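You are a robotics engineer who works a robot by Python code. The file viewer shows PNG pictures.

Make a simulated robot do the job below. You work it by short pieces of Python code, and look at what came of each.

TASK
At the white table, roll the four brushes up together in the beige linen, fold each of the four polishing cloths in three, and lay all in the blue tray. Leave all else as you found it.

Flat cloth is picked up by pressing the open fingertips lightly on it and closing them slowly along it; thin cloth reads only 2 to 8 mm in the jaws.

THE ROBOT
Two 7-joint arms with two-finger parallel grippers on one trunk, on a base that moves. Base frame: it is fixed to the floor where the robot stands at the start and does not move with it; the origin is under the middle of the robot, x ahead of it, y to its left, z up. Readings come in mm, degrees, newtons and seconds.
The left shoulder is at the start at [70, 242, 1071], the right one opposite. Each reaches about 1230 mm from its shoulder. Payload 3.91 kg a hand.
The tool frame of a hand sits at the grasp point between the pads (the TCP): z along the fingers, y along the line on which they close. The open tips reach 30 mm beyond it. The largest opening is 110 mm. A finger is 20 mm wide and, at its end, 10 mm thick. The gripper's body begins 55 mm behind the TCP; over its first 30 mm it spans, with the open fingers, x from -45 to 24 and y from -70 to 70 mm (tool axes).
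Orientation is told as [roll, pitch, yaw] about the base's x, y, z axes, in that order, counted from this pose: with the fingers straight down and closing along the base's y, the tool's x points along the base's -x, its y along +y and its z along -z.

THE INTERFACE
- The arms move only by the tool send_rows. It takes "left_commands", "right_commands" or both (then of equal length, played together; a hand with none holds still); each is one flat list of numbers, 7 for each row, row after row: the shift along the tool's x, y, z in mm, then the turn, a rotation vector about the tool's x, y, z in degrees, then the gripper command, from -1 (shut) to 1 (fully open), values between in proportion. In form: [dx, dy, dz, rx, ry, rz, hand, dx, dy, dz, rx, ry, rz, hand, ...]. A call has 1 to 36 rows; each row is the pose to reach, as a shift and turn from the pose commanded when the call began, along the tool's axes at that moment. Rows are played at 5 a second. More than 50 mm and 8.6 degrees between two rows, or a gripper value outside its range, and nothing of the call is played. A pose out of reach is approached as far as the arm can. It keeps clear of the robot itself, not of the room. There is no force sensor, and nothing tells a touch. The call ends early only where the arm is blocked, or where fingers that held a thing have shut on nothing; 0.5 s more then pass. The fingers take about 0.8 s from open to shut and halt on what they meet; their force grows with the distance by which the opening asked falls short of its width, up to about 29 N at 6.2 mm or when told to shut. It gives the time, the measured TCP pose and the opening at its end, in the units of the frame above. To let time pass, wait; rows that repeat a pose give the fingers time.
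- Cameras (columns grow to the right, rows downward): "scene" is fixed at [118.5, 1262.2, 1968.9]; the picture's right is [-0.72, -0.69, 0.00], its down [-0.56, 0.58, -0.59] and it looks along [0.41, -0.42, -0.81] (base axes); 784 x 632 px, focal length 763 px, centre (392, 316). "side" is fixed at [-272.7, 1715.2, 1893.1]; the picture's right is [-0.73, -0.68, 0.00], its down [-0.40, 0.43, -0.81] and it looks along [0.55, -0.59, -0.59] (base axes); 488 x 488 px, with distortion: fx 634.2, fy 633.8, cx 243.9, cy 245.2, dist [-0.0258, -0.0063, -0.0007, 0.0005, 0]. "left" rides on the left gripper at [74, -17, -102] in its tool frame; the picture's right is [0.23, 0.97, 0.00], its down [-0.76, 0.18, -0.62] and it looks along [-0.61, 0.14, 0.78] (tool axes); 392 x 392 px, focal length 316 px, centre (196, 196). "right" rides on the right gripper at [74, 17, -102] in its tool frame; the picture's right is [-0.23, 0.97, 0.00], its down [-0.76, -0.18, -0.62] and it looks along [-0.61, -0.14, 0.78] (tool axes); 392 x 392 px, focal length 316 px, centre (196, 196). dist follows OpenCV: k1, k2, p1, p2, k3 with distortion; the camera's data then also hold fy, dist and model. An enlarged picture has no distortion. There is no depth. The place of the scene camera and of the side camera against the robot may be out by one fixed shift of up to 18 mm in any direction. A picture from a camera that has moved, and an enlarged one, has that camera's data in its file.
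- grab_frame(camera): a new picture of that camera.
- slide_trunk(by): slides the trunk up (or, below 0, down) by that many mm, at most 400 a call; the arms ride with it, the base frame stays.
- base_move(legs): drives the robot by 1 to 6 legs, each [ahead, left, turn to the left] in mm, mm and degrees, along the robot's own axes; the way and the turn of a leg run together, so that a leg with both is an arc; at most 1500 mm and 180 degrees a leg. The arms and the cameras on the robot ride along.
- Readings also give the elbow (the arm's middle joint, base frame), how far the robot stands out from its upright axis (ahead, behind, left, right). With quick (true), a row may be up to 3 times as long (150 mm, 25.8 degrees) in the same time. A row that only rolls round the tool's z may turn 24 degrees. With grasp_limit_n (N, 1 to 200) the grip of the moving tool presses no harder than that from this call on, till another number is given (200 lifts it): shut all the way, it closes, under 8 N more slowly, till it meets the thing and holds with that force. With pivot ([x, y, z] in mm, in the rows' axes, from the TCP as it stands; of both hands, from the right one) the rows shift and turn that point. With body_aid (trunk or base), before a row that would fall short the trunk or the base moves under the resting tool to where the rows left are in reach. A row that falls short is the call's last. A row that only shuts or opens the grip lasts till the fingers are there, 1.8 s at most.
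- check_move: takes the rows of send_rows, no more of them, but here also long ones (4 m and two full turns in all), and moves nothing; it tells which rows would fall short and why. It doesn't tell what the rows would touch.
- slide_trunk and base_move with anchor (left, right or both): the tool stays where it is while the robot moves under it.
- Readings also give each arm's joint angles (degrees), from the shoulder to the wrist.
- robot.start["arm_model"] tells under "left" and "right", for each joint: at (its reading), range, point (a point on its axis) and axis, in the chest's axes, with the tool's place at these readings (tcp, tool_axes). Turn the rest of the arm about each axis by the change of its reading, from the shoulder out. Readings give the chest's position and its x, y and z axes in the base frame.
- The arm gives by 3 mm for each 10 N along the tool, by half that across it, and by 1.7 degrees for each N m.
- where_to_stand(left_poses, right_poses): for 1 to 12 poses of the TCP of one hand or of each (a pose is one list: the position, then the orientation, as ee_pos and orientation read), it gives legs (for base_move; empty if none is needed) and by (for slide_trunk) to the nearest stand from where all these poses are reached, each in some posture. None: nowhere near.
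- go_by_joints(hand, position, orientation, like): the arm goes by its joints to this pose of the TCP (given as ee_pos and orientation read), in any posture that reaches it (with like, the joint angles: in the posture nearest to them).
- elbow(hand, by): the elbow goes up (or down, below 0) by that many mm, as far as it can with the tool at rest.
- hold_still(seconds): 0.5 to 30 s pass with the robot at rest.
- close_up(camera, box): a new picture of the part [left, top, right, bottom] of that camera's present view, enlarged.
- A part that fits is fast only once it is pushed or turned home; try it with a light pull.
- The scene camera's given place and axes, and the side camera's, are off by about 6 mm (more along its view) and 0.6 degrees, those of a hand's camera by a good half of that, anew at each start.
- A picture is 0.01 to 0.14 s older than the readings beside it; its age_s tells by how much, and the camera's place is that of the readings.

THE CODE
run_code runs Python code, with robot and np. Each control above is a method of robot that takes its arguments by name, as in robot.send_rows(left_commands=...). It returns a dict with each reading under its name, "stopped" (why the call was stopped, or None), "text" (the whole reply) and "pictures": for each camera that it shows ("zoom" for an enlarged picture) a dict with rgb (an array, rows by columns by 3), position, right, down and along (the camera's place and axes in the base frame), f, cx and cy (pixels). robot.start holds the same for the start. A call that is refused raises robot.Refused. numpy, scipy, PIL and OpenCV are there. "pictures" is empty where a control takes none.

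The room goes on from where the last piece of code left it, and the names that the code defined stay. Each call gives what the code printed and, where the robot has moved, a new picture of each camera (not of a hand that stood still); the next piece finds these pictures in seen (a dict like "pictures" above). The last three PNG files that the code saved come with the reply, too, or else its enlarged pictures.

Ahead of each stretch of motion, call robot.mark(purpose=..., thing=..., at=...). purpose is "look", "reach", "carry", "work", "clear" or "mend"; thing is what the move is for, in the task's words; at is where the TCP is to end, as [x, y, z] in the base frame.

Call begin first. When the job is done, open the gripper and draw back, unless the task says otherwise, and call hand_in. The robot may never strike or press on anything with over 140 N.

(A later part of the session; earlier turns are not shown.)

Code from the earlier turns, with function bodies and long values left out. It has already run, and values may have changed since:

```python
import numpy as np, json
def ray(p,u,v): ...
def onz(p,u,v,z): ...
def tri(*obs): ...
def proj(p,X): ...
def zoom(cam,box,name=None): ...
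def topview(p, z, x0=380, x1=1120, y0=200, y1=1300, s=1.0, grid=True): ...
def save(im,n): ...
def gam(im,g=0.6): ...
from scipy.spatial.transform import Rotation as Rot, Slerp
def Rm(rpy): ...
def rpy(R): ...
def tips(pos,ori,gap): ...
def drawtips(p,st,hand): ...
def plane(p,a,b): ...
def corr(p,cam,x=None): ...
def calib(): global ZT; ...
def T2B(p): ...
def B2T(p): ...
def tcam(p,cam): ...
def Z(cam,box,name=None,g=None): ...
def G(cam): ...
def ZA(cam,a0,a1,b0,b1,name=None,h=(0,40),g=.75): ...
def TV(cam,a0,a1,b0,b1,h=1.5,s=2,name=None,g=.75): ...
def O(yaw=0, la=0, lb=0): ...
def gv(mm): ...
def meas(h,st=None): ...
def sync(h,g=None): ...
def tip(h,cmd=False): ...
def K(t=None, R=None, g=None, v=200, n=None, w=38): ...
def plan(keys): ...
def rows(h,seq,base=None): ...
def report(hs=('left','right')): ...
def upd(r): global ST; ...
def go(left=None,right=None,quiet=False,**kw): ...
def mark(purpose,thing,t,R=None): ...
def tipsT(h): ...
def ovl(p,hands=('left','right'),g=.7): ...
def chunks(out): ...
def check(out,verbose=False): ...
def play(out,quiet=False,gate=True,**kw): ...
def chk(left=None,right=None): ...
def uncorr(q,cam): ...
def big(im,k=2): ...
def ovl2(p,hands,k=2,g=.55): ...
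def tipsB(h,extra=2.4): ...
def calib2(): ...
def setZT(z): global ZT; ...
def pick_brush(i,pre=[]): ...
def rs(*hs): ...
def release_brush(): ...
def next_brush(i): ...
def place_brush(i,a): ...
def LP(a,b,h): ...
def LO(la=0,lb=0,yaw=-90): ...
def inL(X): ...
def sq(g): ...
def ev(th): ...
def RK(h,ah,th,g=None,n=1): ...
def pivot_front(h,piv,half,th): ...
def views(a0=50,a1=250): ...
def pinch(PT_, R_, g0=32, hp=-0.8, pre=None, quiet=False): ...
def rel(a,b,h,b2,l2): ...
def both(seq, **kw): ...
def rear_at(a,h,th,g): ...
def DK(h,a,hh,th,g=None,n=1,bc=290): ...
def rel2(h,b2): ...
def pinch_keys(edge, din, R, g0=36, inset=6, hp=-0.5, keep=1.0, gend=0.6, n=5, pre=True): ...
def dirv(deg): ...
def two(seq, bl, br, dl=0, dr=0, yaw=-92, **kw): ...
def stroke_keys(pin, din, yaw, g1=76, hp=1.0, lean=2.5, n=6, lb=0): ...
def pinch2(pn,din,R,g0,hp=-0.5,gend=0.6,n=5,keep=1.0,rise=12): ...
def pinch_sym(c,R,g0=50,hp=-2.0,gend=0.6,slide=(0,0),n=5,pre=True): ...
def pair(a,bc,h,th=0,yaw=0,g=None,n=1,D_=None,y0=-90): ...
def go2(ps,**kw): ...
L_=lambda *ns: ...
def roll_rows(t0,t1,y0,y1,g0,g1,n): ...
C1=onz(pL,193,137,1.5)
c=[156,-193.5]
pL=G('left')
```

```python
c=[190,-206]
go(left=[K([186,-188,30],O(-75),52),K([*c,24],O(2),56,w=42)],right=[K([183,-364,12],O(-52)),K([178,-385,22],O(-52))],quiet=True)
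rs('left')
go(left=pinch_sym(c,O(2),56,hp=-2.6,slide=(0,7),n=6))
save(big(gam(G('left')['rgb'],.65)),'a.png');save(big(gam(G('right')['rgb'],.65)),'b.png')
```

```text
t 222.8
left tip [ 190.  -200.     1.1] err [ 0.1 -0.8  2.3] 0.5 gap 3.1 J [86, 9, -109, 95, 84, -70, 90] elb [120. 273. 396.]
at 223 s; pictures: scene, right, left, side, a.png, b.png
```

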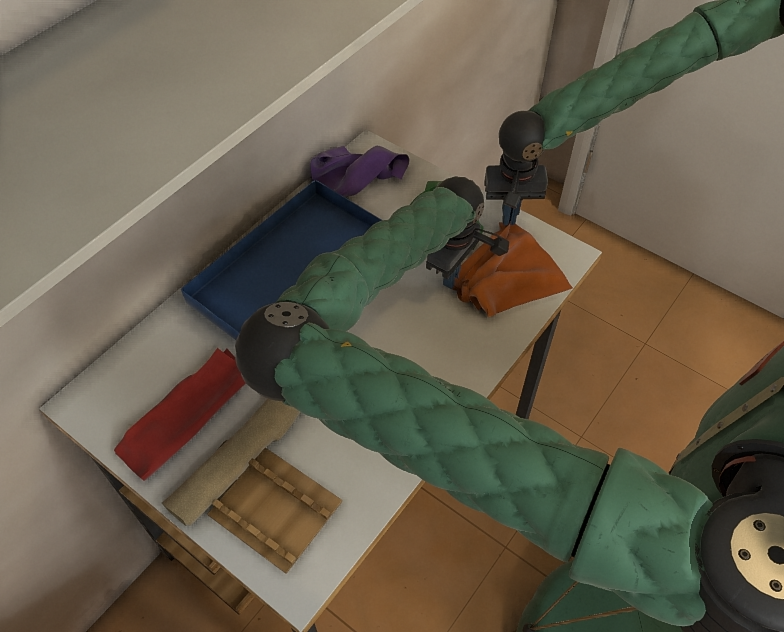

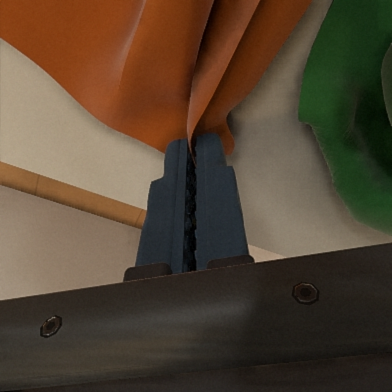

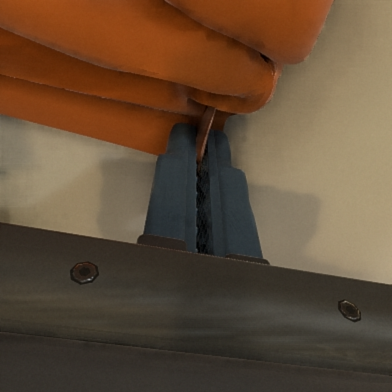

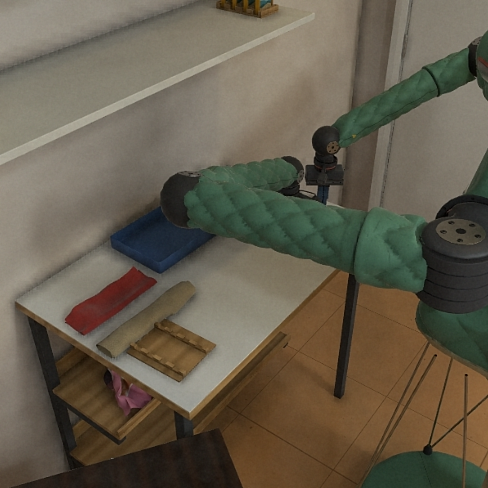

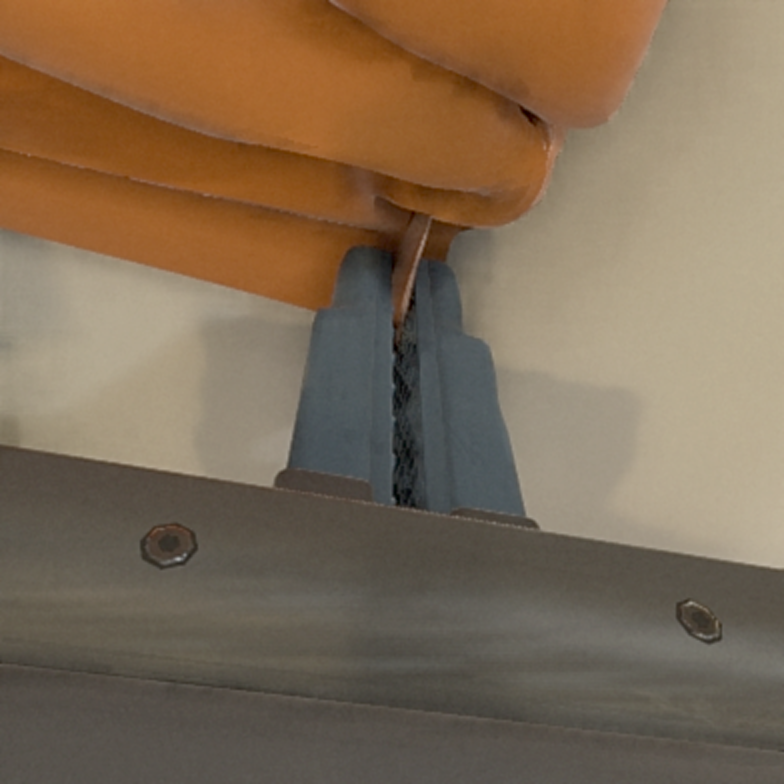

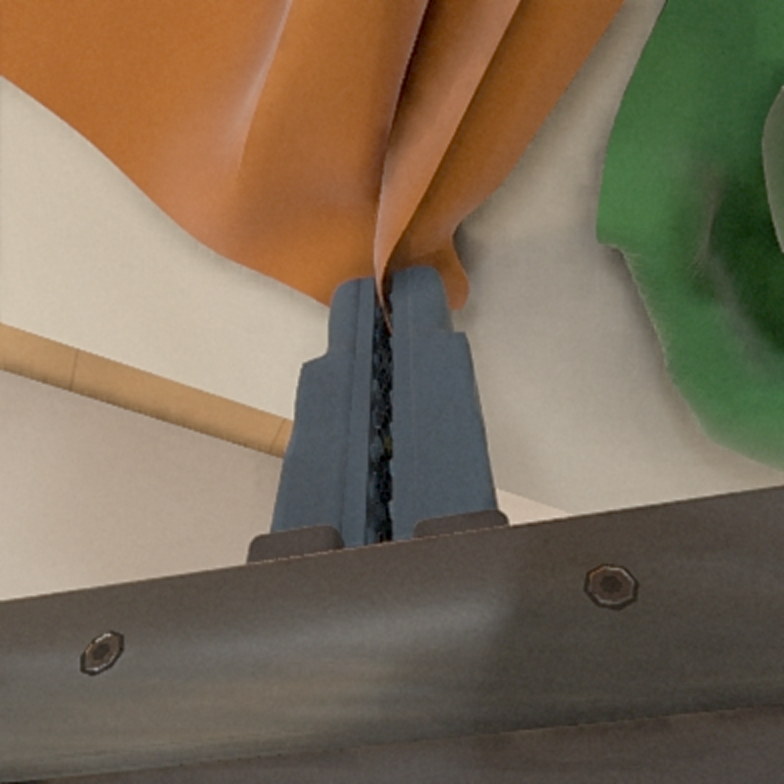

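```python
mark('work','orange cloth, spread flat',[60,80,265],O(0))
def lr(a,bc,h,D_,yl,yr,n=None,g=None,th=0,v=220): return K([a,bc+D_/2,h],O(yl,th),g=g,n=n,v=v),K([a,bc-D_/2,h],O(yr,th),g=g,n=n,v=v)
go(left=[K([187,-202,15],n=1),K([180,-202,45],n=1)],right=[K([178,-382,28],O(-58)),K([176,-381,48],O(-65))],quiet=True)
go2([lr(160,-280,130,179,0,-80),lr(125,-235,215,179,0,-90),lr(85,-140,262,179,0,-90),lr(55,-30,272,179,0,-90),lr(50,-10,272,179,0,-90,n=2)])
ZA('scene',0,120,-170,150,'a.png',h=(0,300),g=.65);ZA('side',0,120,-170,150,'b.png',h=(0,300),g=.65)
```

```text
t 228.0
left tip [ 48.3  78.6 271.2] err [-1.7 -0.8 -0.8] 0.7 gap 3.1 J [105, 44, -99, 134, 98, -84, 89] elb [-18. 575. 544.]
right tip [ 51.3 -98.5 271.5] err [ 1.2  1.  -0.5] 0.2 gap 2.5 J [113, 40, -108, 133, -79, 77, -2] elb [ -11. -585.  604.]
at 229 s; pictures: scene, right, left, side, a.png, b.png
```

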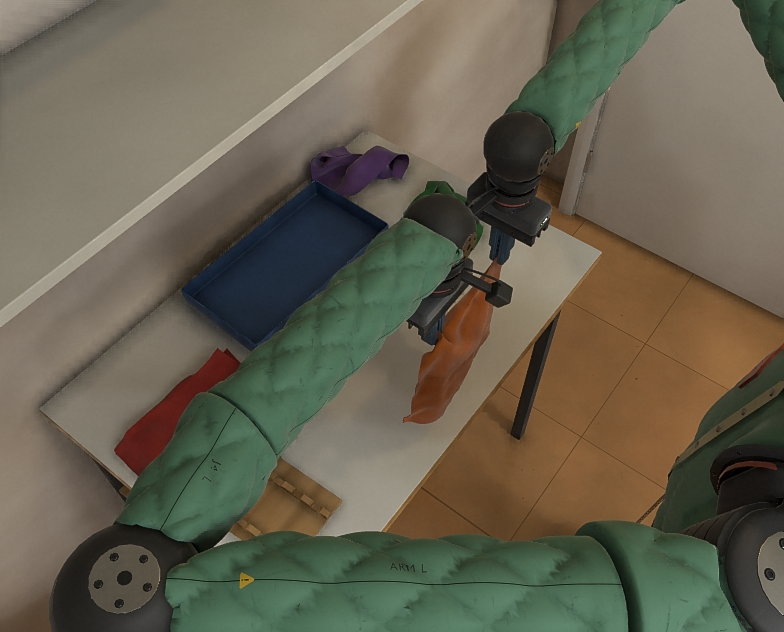

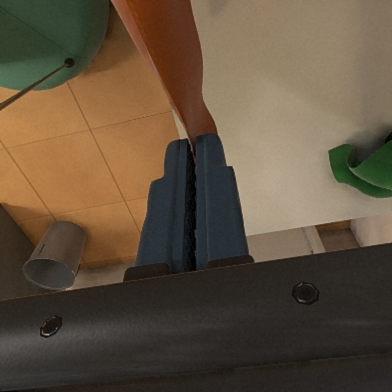

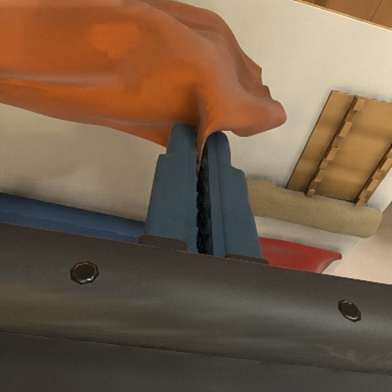

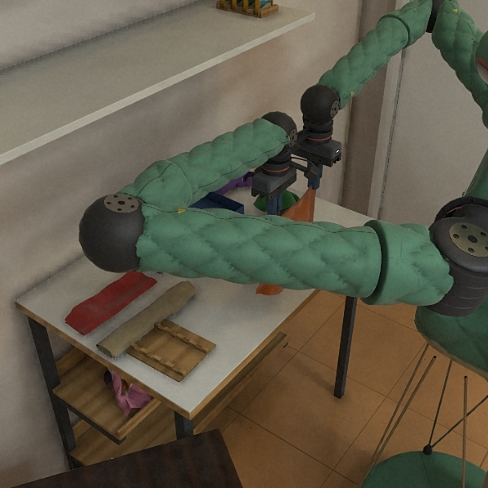

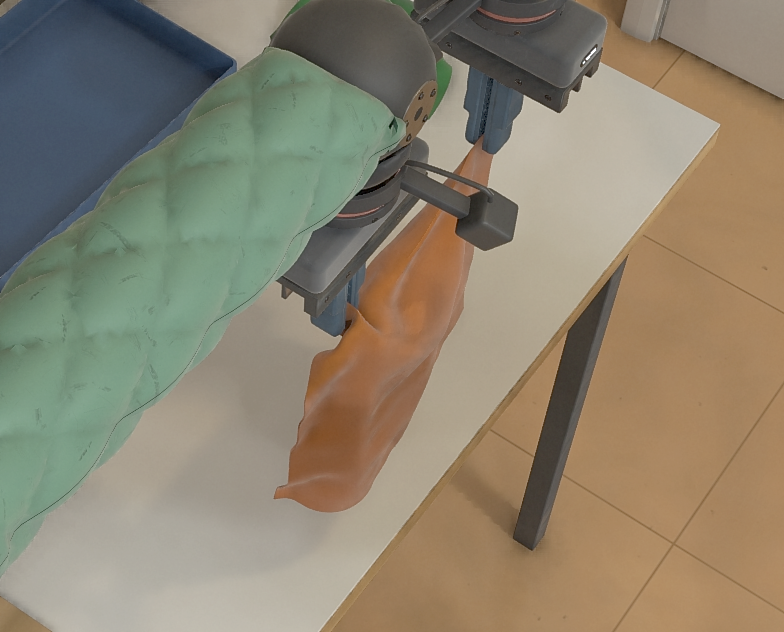

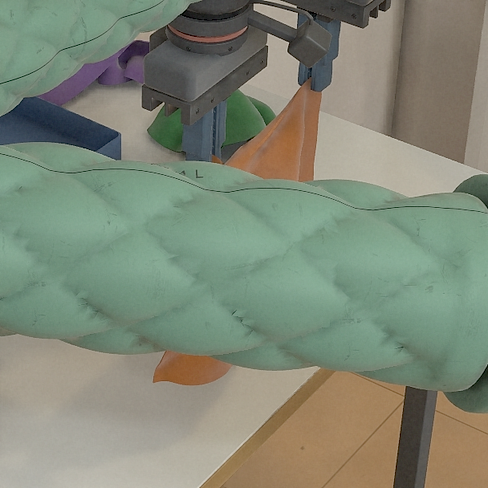

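```python
rs()
mark('work','orange cloth, spread flat',[312,43,6],O(0))
pth=[(55,-25,268,0),(78,-38,243,6),(112,-45,210,14),(150,-45,172,22),(190,-45,132,28),(228,-45,94,32),(262,-45,58,34),(290,-45,28,34),(306,-45,12,34),(314,-45,6,34)]
go(left=[K([a,bc+np.sqrt(179**2-d*d)/2,h],O(0),n=1) for a,bc,h,d in pth],right=[K([a-d,bc-np.sqrt(179**2-d*d)/2,h],O(-90),n=1) for a,bc,h,d in pth])
mark('clear','orange cloth, spread flat',[314,65,40],O(0))
go(left=[K([314,55,4],g=26,n=2),K([314,68,4],g=52,n=2),K([314,68,22],n=1),K([295,66,48],O(-8),n=1)],right=[K([288,-133,4],g=18),K([297,-133,4],g=36),K([297,-133,22]),K([280,-128,48])])
TV('scene',0,360,-200,170,h=1.5,s=2.1,name='a.png');ZA('side',0,360,-200,170,'b.png')
```

```text
t 232.9
left tip [314.2  42.3   7.1] err [-0.1 -0.6  1.1] 0.6 gap 3.1 J [86, 29, -108, 93, 85, -70, 65] elb [ 71. 453. 404.]
right tip [ 279.  -133.6    5.2] err [-1.  -0.7 -0.8] 0.4 gap 2.5 J [93, 33, -117, 100, -93, 64, -23] elb [  54. -532.  450.]
t 235.3
left tip [294.9  65.4  49.9] err [-0.2 -0.6  1.9] 0.2 gap 52.1 J [90, 33, -107, 98, 86, -72, 58] elb [ 56. 486. 430.]
right tip [ 278.5 -128.6   48. ] err [-1.3 -0.6  0. ] 0.4 gap 36.4 J [95, 34, -115, 101, -91, 67, -23] elb [  51. -536.  470.]
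at 235 s; pictures: scene, right, left, side, a.png, b.png
```

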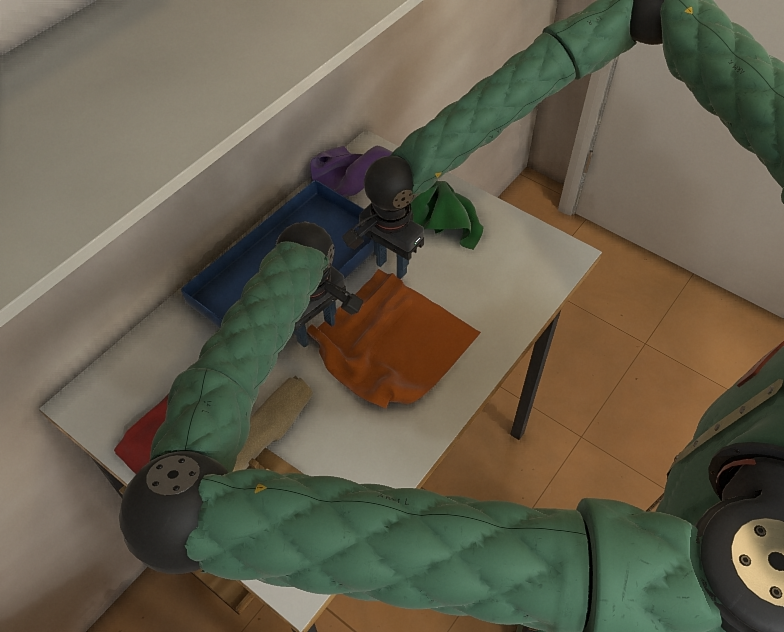

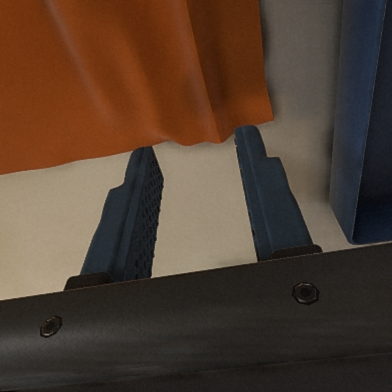

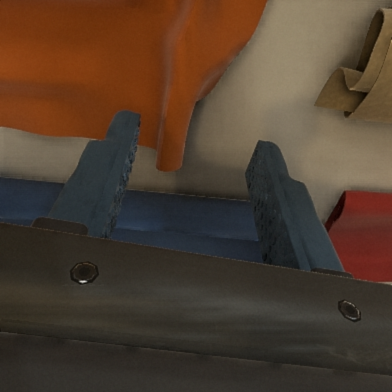

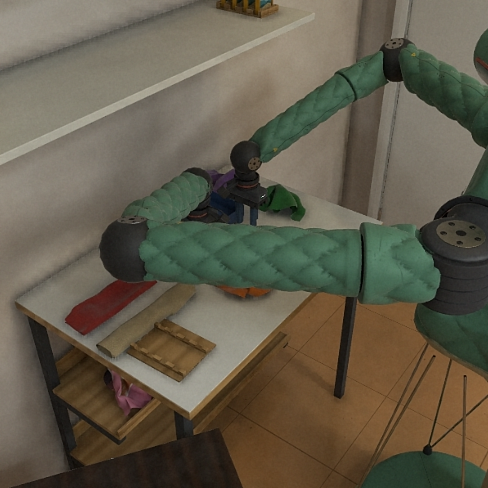

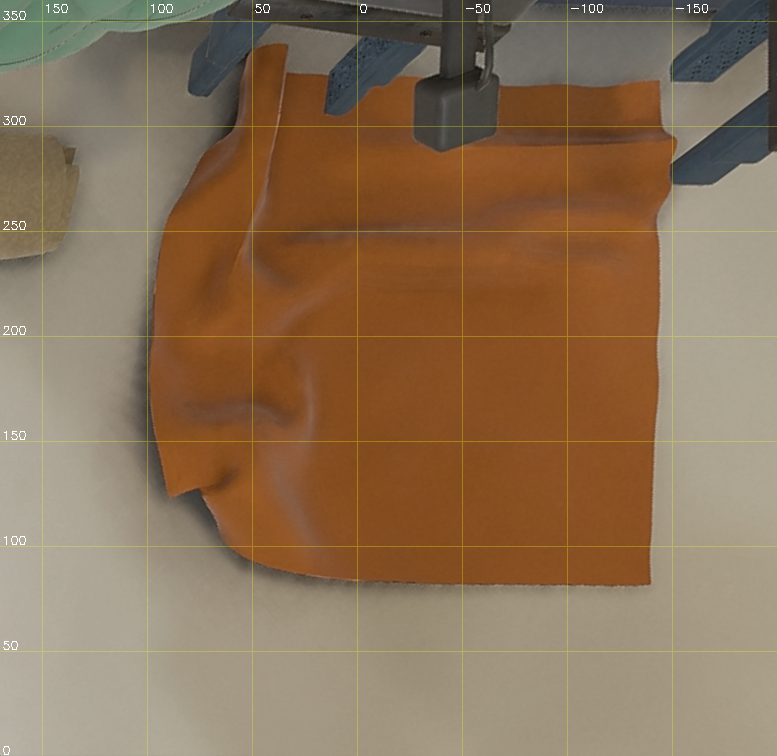

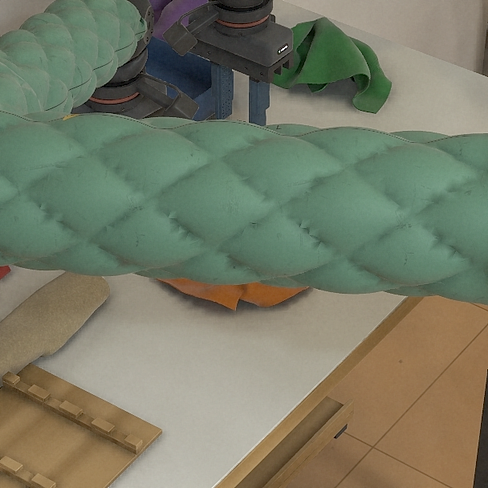

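```python
s1=Z('scene',[335,350,435,430],'a.png',.6);s2=Z('side',[205,260,285,340]);save(big(gam(s2['rgb'],.6),1.6),'b.png');Z('scene',[295,305,395,385],'c.png',.6)
```

```text
at 235 s; pictures: a.png, b.png, c.png
```

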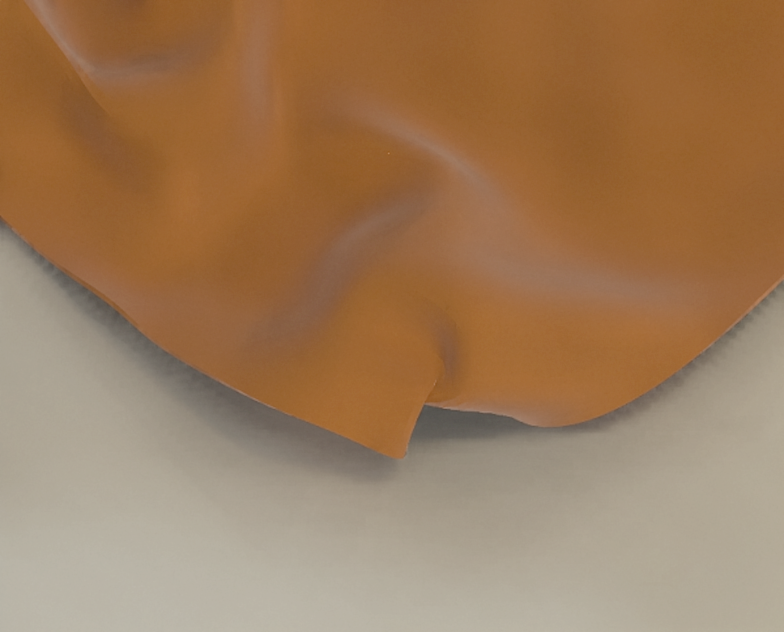

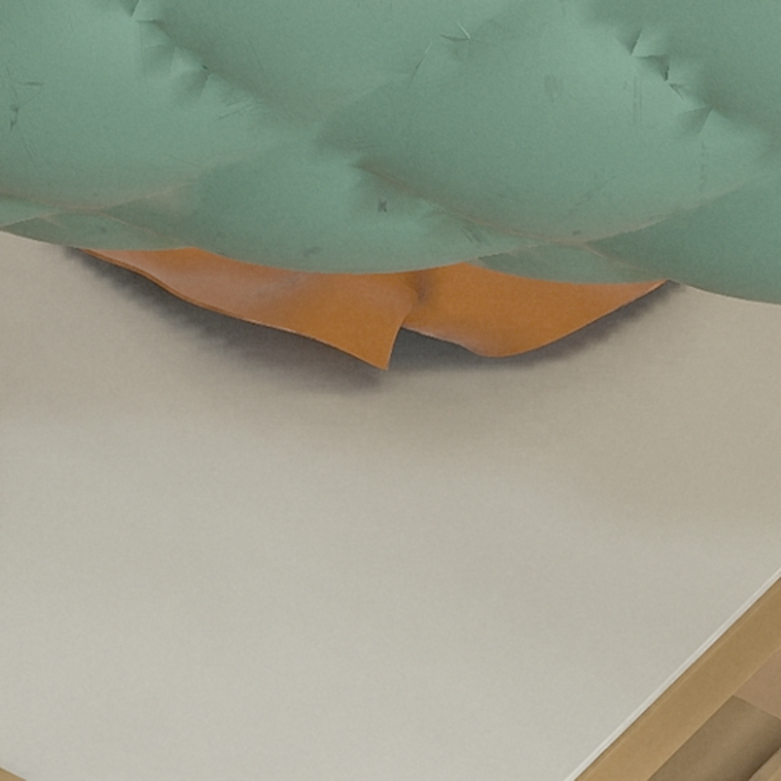

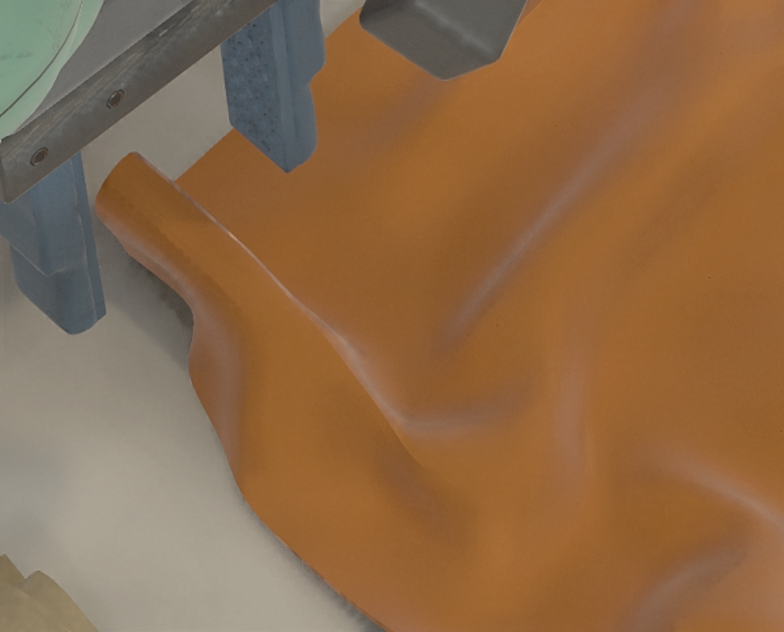

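```python
for a_,b_ in[((404,458),(387,370)),((426,403),(403,325)),((550,427),(495,357)),((440,345),(418,290))]: print(tri((s1,*a_),(s2,b_[0]/1.6,b_[1]/1.6)))
rs()
mark('reach','near left corner of the orange cloth',[110,75,1],O(-45))
go(left=[K([215,85,58],O(-25),50),K([125,95,45],O(-45),50)],right=[K([225,-115,52],g=50),K([166,-100,40],g=56)])
pL=G('left');save(big(gam(pL['rgb'],.55)),'a.png');Z('left',[20,60,220,260],'b.png',.55)
TV('scene',0,360,-200,170,h=1.5,s=2.1,name='c.png')
```

```text
(array([120.8,  91.2,   7.6]), [0.2, 0.2])
(array([122.8,  81. ,  15.1]), [0.0, 0.0])
(array([103. ,  64.7,   2.9]), [1.3, 1.3])
(array([128.7,  67.3,  14.9]), [0.5, 0.5])
t 237.7
left tip [125.2  95.9  44.7] err [ 0.3  0.8 -0.3] 0.4 gap 49.0 J [91, 41, -112, 122, 79, -72, 36] elb [ 10. 556. 436.]
right tip [ 166.2 -100.6   38.9] err [ 0.  -0.5 -1.1] 0.4 gap 54.3 J [96, 35, -117, 116, -97, 66, -9] elb [  46. -544.  470.]
at 238 s; pictures: scene, right, left, side, a.png, b.png, c.png
```

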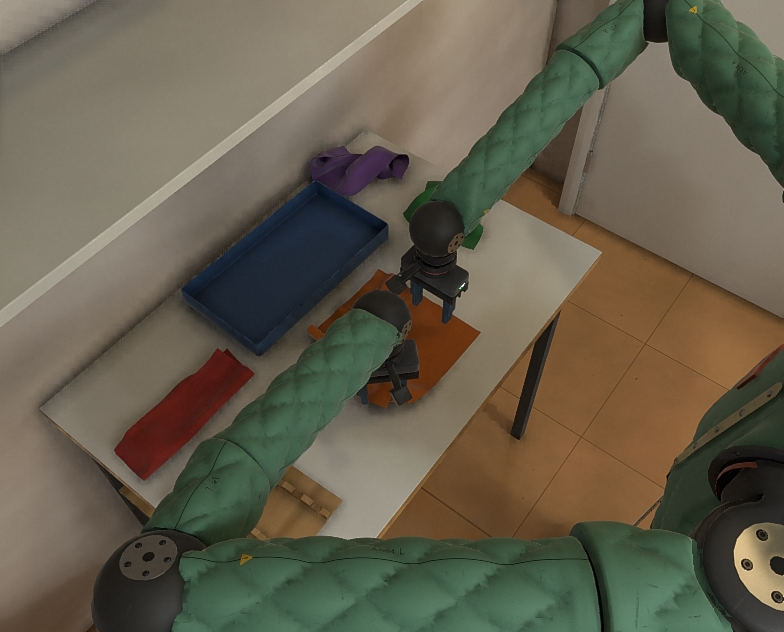

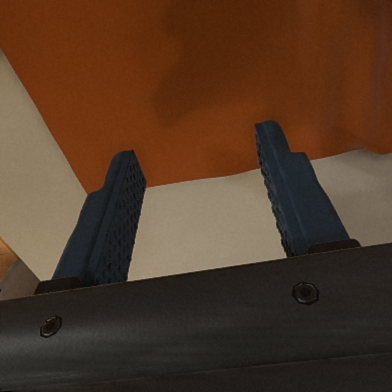

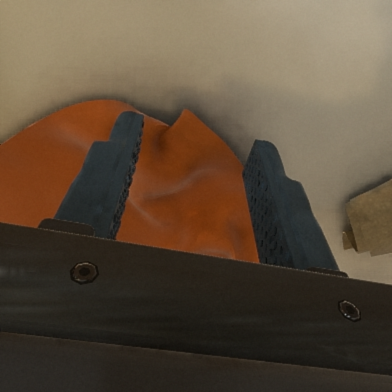

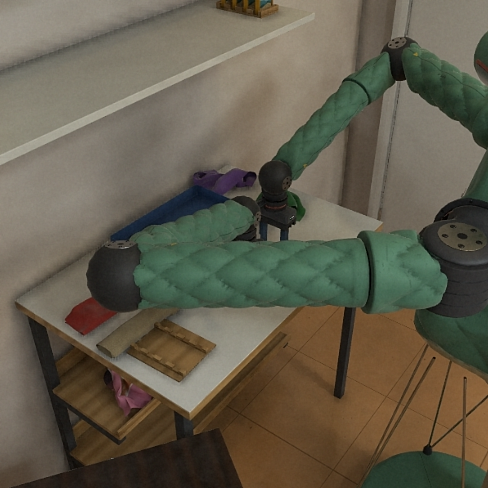

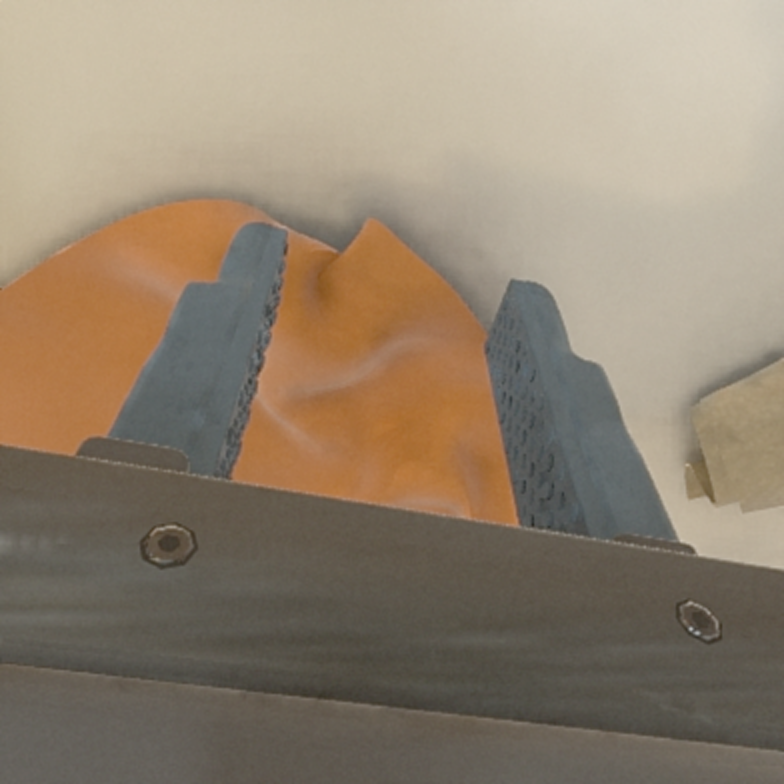

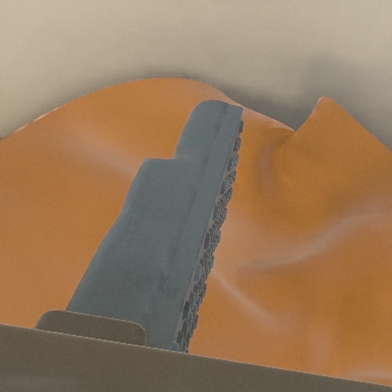

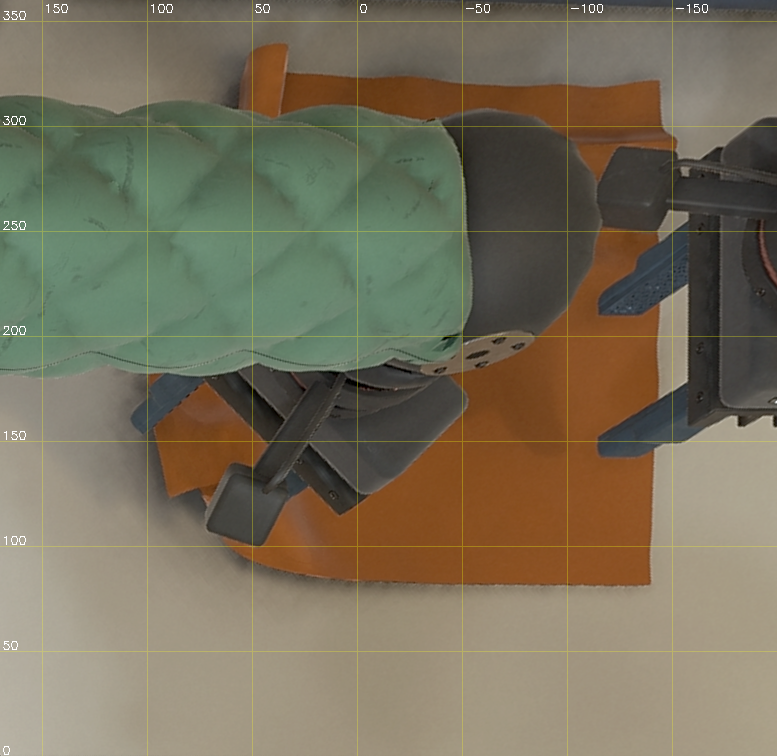

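```python
report()
p=G('scene'); save(p['rgb'],'scene.png') if False else None
```

```text
left tip [125.2  95.9  44.7] err [ 0.3  0.8 -0.3] 0.4 gap 49.0 J [91, 41, -112, 122, 79, -72, 36] elb [ 10. 556. 436.]
right tip [ 166.2 -100.6   38.9] err [ 0.  -0.5 -1.1] 0.4 gap 54.3 J [96, 35, -117, 116, -97, 66, -9] elb [  46. -544.  470.]
at 238 s; pictures: none, as the robot has not moved
```

```python
save(G('scene')['rgb'],'a.png')
TV('scene',0,600,-450,450,s=1.4,name='b.png')
ZA('scene',50,350,-170,140,'c.png',g=.7)
```

```text
at 238 s; pictures: a.png, b.png, c.png
```

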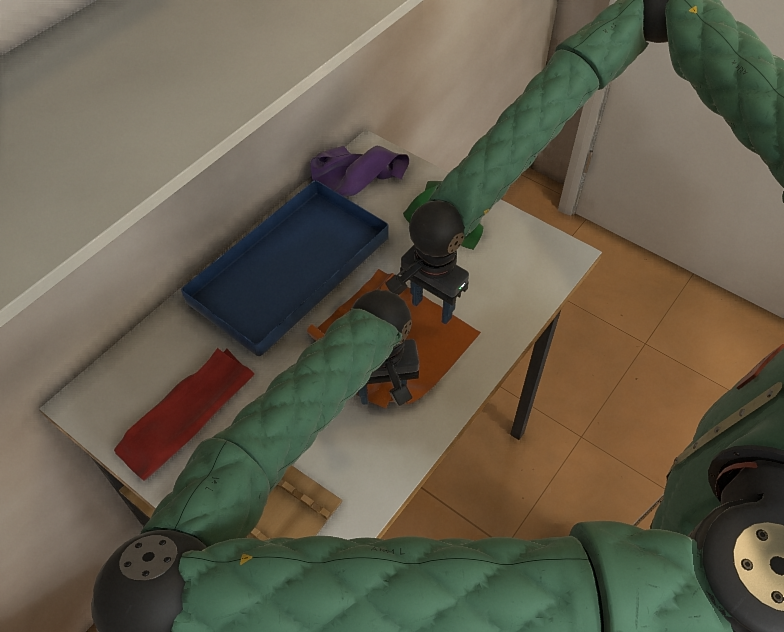

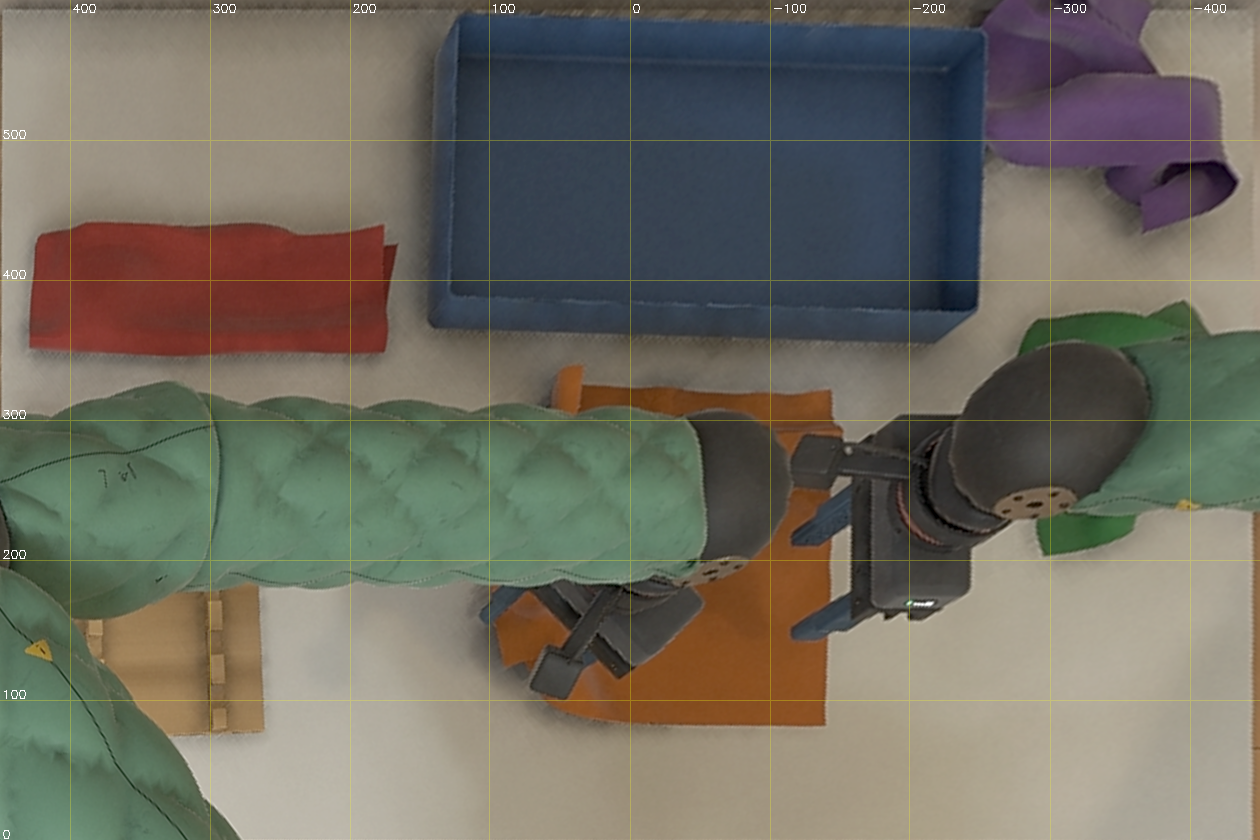

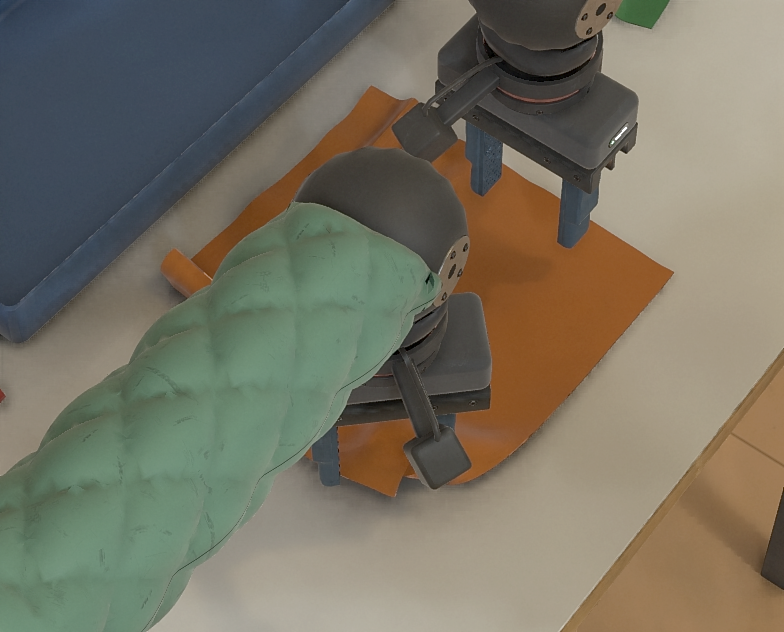

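```python
pl=G('left');pr=G('right')
save(big(gam(pl['rgb'],.6)),'a.png');save(big(gam(pr['rgb'],.6)),'b.png')
ZA('side',50,350,-170,140,'c.png',g=.7)
```

```text
at 238 s; pictures: a.png, b.png, c.png
```

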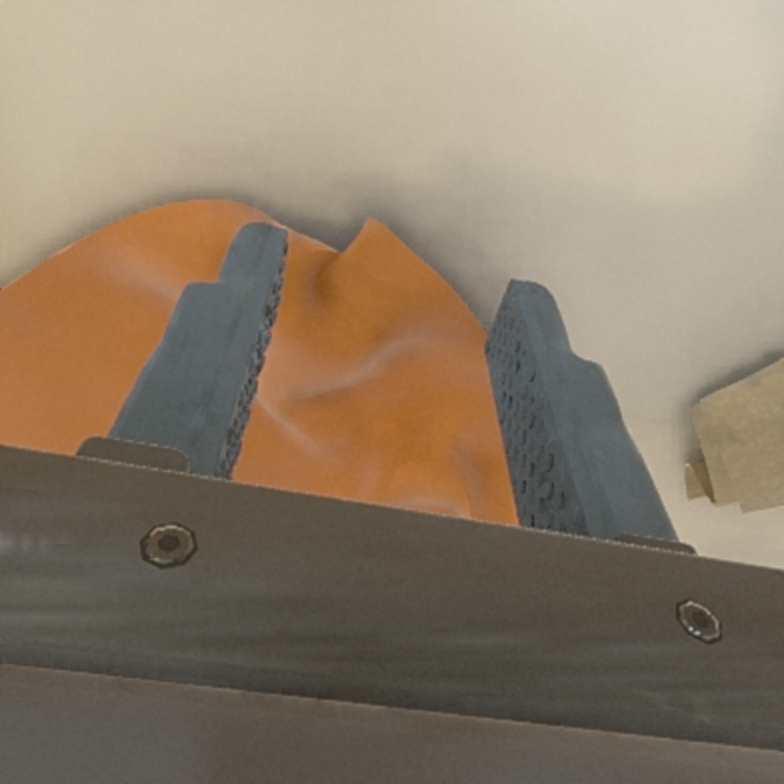

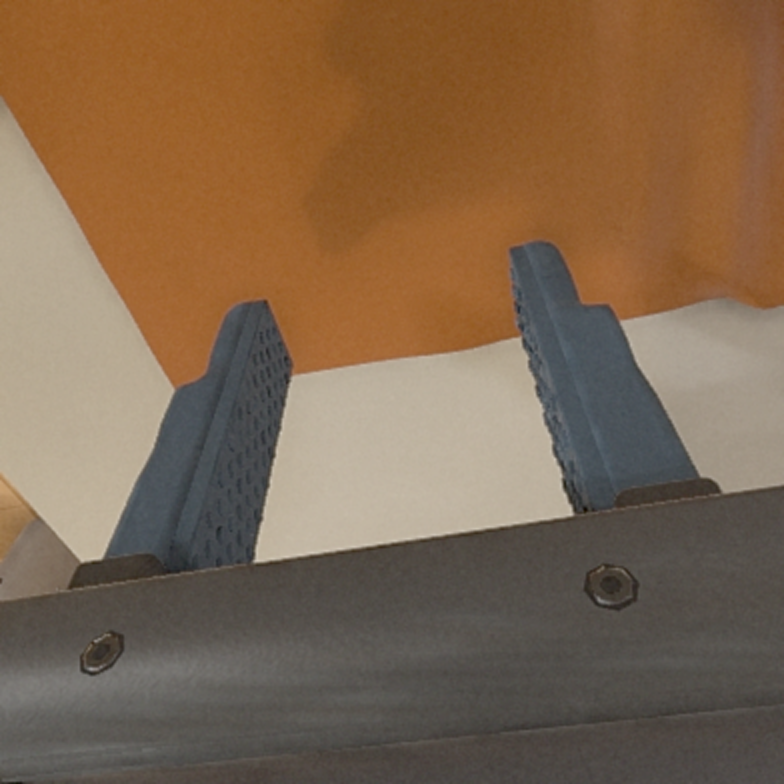

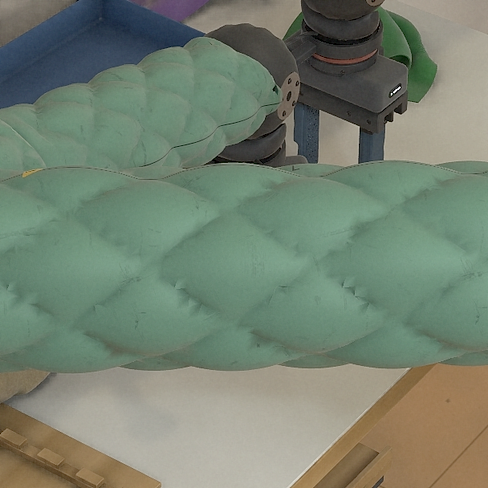

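```python
z1=Z('left',[60,70,260,270],'a.png',.7)
z2=Z('left',[130,90,230,190],'b.png',.7)
z3=ZA('scene',70,160,30,120,'c.png',h=(0,15),g=.7)
```

```text
at 238 s; pictures: a.png, b.png, c.png
```

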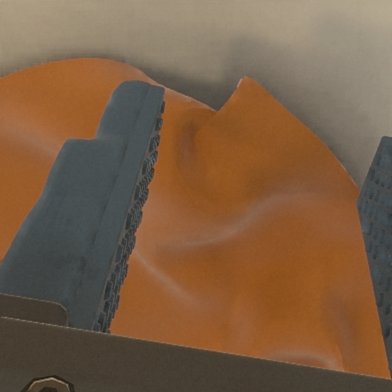

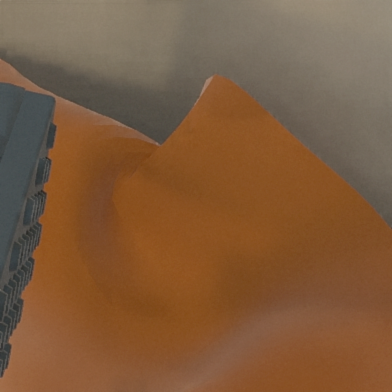

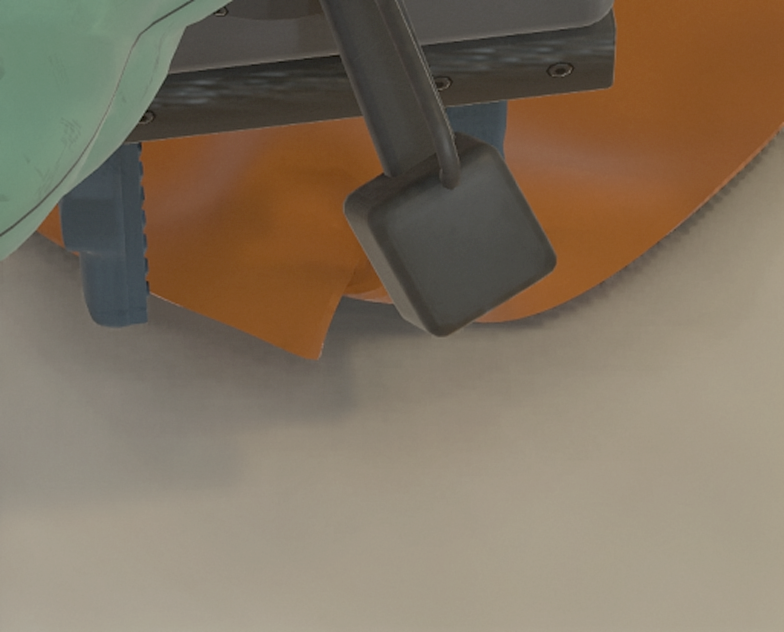

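```python
print(tri((z2,215,75),(z3,318,359)))
print(tri((z2,160,145),(z3,343,296)))
for uv in [(148,292),(62,250),(40,232),(480,321),(560,300),(640,252),(784,120)]:
    print(uv,[onz(z3,*uv,h).round(0) for h in (2,10,18)])
for uv in [(440,275),(485,330),(215,200),(130,215),(60,250),(0,288),(260,400),(430,345),(450,510)]:
    print('L',uv,[onz(pl,uv[0]/2,uv[1]/2,h).round(0) for h in (2,10,18)])
```

```text
(array([120. ,  92.3,   9.2]), [0.4, 0.4])
(array([122.7,  81.3,  14.3]), [0.4, 0.4])
(148, 292) [array([157.,  97.,   2.]), array([154., 100.,  10.]), array([151., 104.,  18.])]
(62, 250) [array([175., 100.,   2.]), array([172., 103.,  10.]), array([169., 107.,  18.])]
(40, 232) [array([181.,  99.,   2.]), array([178., 103.,  10.]), array([175., 106.,  18.])]
(480, 321) [array([104.,  64.,   2.]), array([101.,  68.,  10.]), array([99., 72., 18.])]
(560, 300) [array([95., 52.,  2.]), array([92., 56., 10.]), array([89., 59., 18.])]
(640, 252) [array([89., 34.,  2.]), array([86., 38., 10.]), array([84., 42., 18.])]
(784, 120) [array([84., -5.,  2.]), array([81., -1., 10.]), array([79.,  3., 18.])]
L (440, 275) [array([148.,  99.,   2.]), array([144., 100.,  10.]), array([140., 102.,  18.])]
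L (485, 330) [array([173., 101.,   2.]), array([168., 103.,  10.]), array([163., 104.,  18.])]
L (215, 200) [array([95., 57.,  2.]), array([93., 60., 10.]), array([92., 64., 18.])]
L (130, 215) [array([85., 33.,  2.]), array([84., 38., 10.]), array([83., 43., 18.])]
L (60, 250) [array([82.,  8.,  2.]), array([81., 14., 10.]), array([80., 19., 18.])]
L (0, 288) [array([ 81., -18.,   2.]), array([ 80., -11.,  10.]), array([79., -4., 18.])]
L (260, 400) [array([158.,  21.,   2.]), array([153.,  27.,  10.]), array([149.,  32.,  18.])]
L (430, 345) [array([169.,  83.,   2.]), array([164.,  86.,  10.]), array([159.,  88.,  18.])]
L (450, 510) [array([244.,  50.,   2.]), array([236.,  54.,  10.]), array([227.,  58.,  18.])]
at 238 s; pictures: none, as the robot has not moved
```

```python
def OL(yaw,lean,az):
    # fingers down with yaw, body leaning by 'lean' toward azimuth az (deg, table frame)
    d=dirv(az);ax=np.r_[-d[1],d[0],0]
    return Rot.from_rotvec(np.radians(lean)*ax).as_matrix()@O(yaw)
print(np.round(OL(-90,20,0)-O(-90,20),3).max())
R1=OL(-45,42,135)
mark('look','orange polishing cloth',[100,108,30],R1)
go(left=[K([100,108,30],R1,g=66)])
pl=G('left');save(big(gam(pl['rgb'],.6)),'a.png')
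z1=ZA('left',80,160,40,110,'b.png',h=(0,20),g=.6)
z3=ZA('scene',60,350,-20,140,'c.png',h=(0,15),g=.7)
```

```text
0.0
t 239.3
left tip [100.6 109.5  30.1] err [0.8 1.5 0.2] 0.3 gap 66.1 J [74, 60, -107, 134, 28, -43, 53] elb [-132.  674.  350.]
at 239 s; pictures: scene, left, side, a.png, b.png, c.png
```

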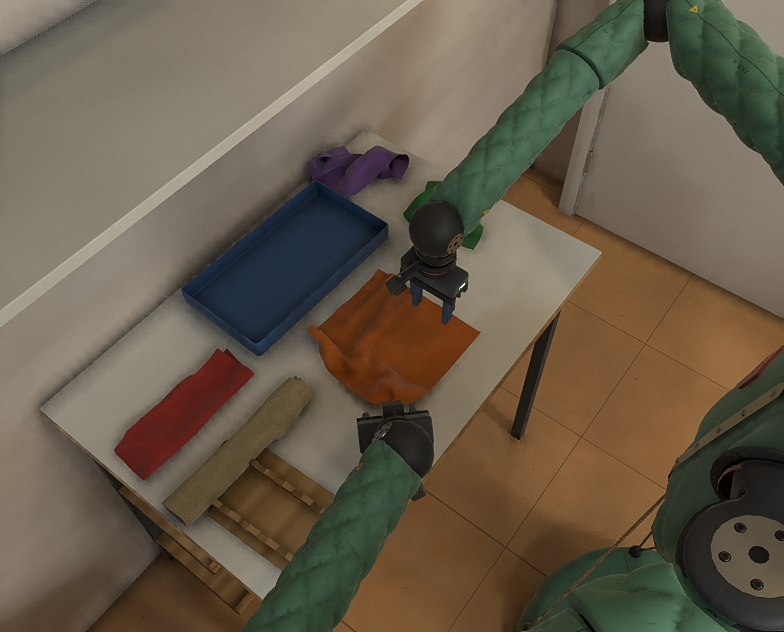

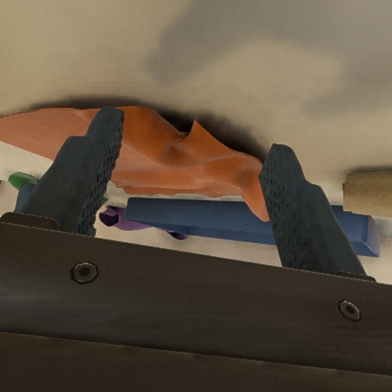

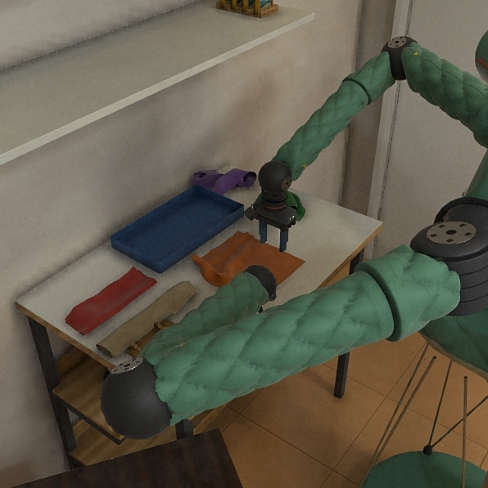

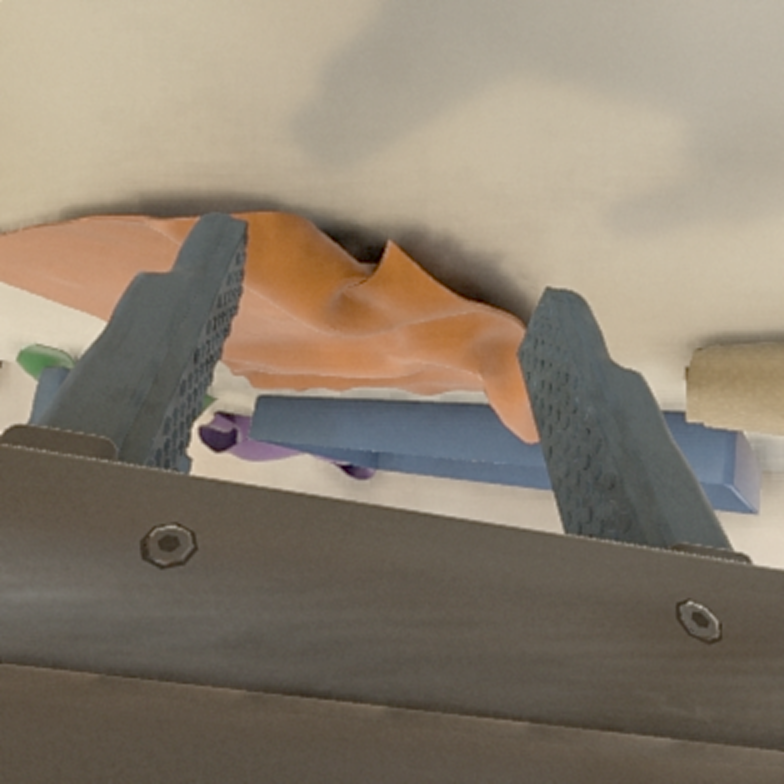

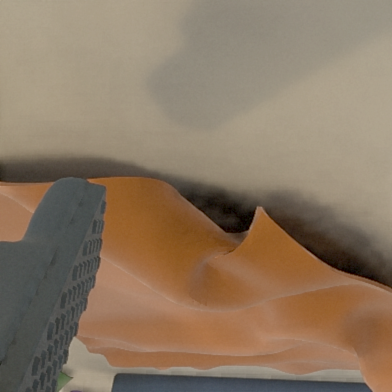

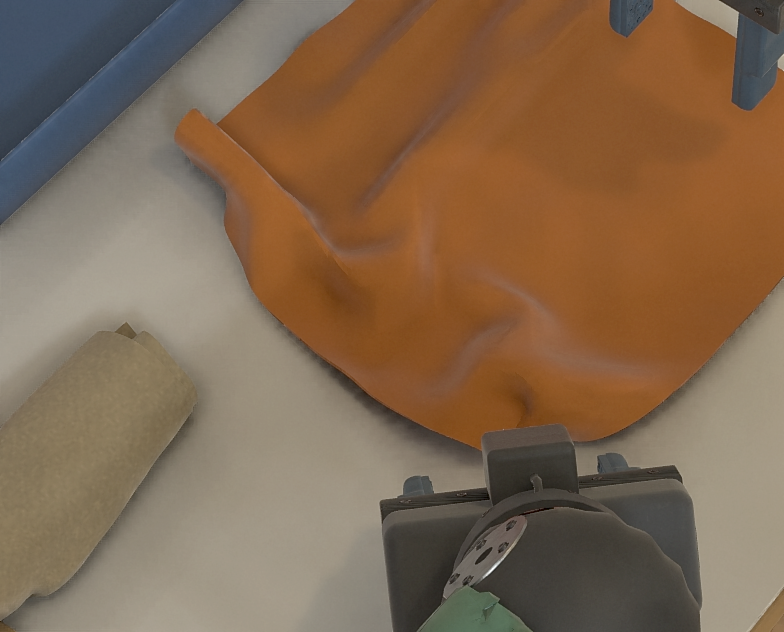

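```python
z1=Z('left',[150,100,230,180]);save(big(gam(z1['rgb'],.55)[::-1,::-1].copy()),'a.png')
z2=ZA('side',90,340,-20,120,'b.png',h=(0,30),g=.7)
TV('scene',50,370,-170,150,h=3,s=2.6,name='c.png')
```

```text
at 239 s; pictures: a.png, b.png, c.png
```

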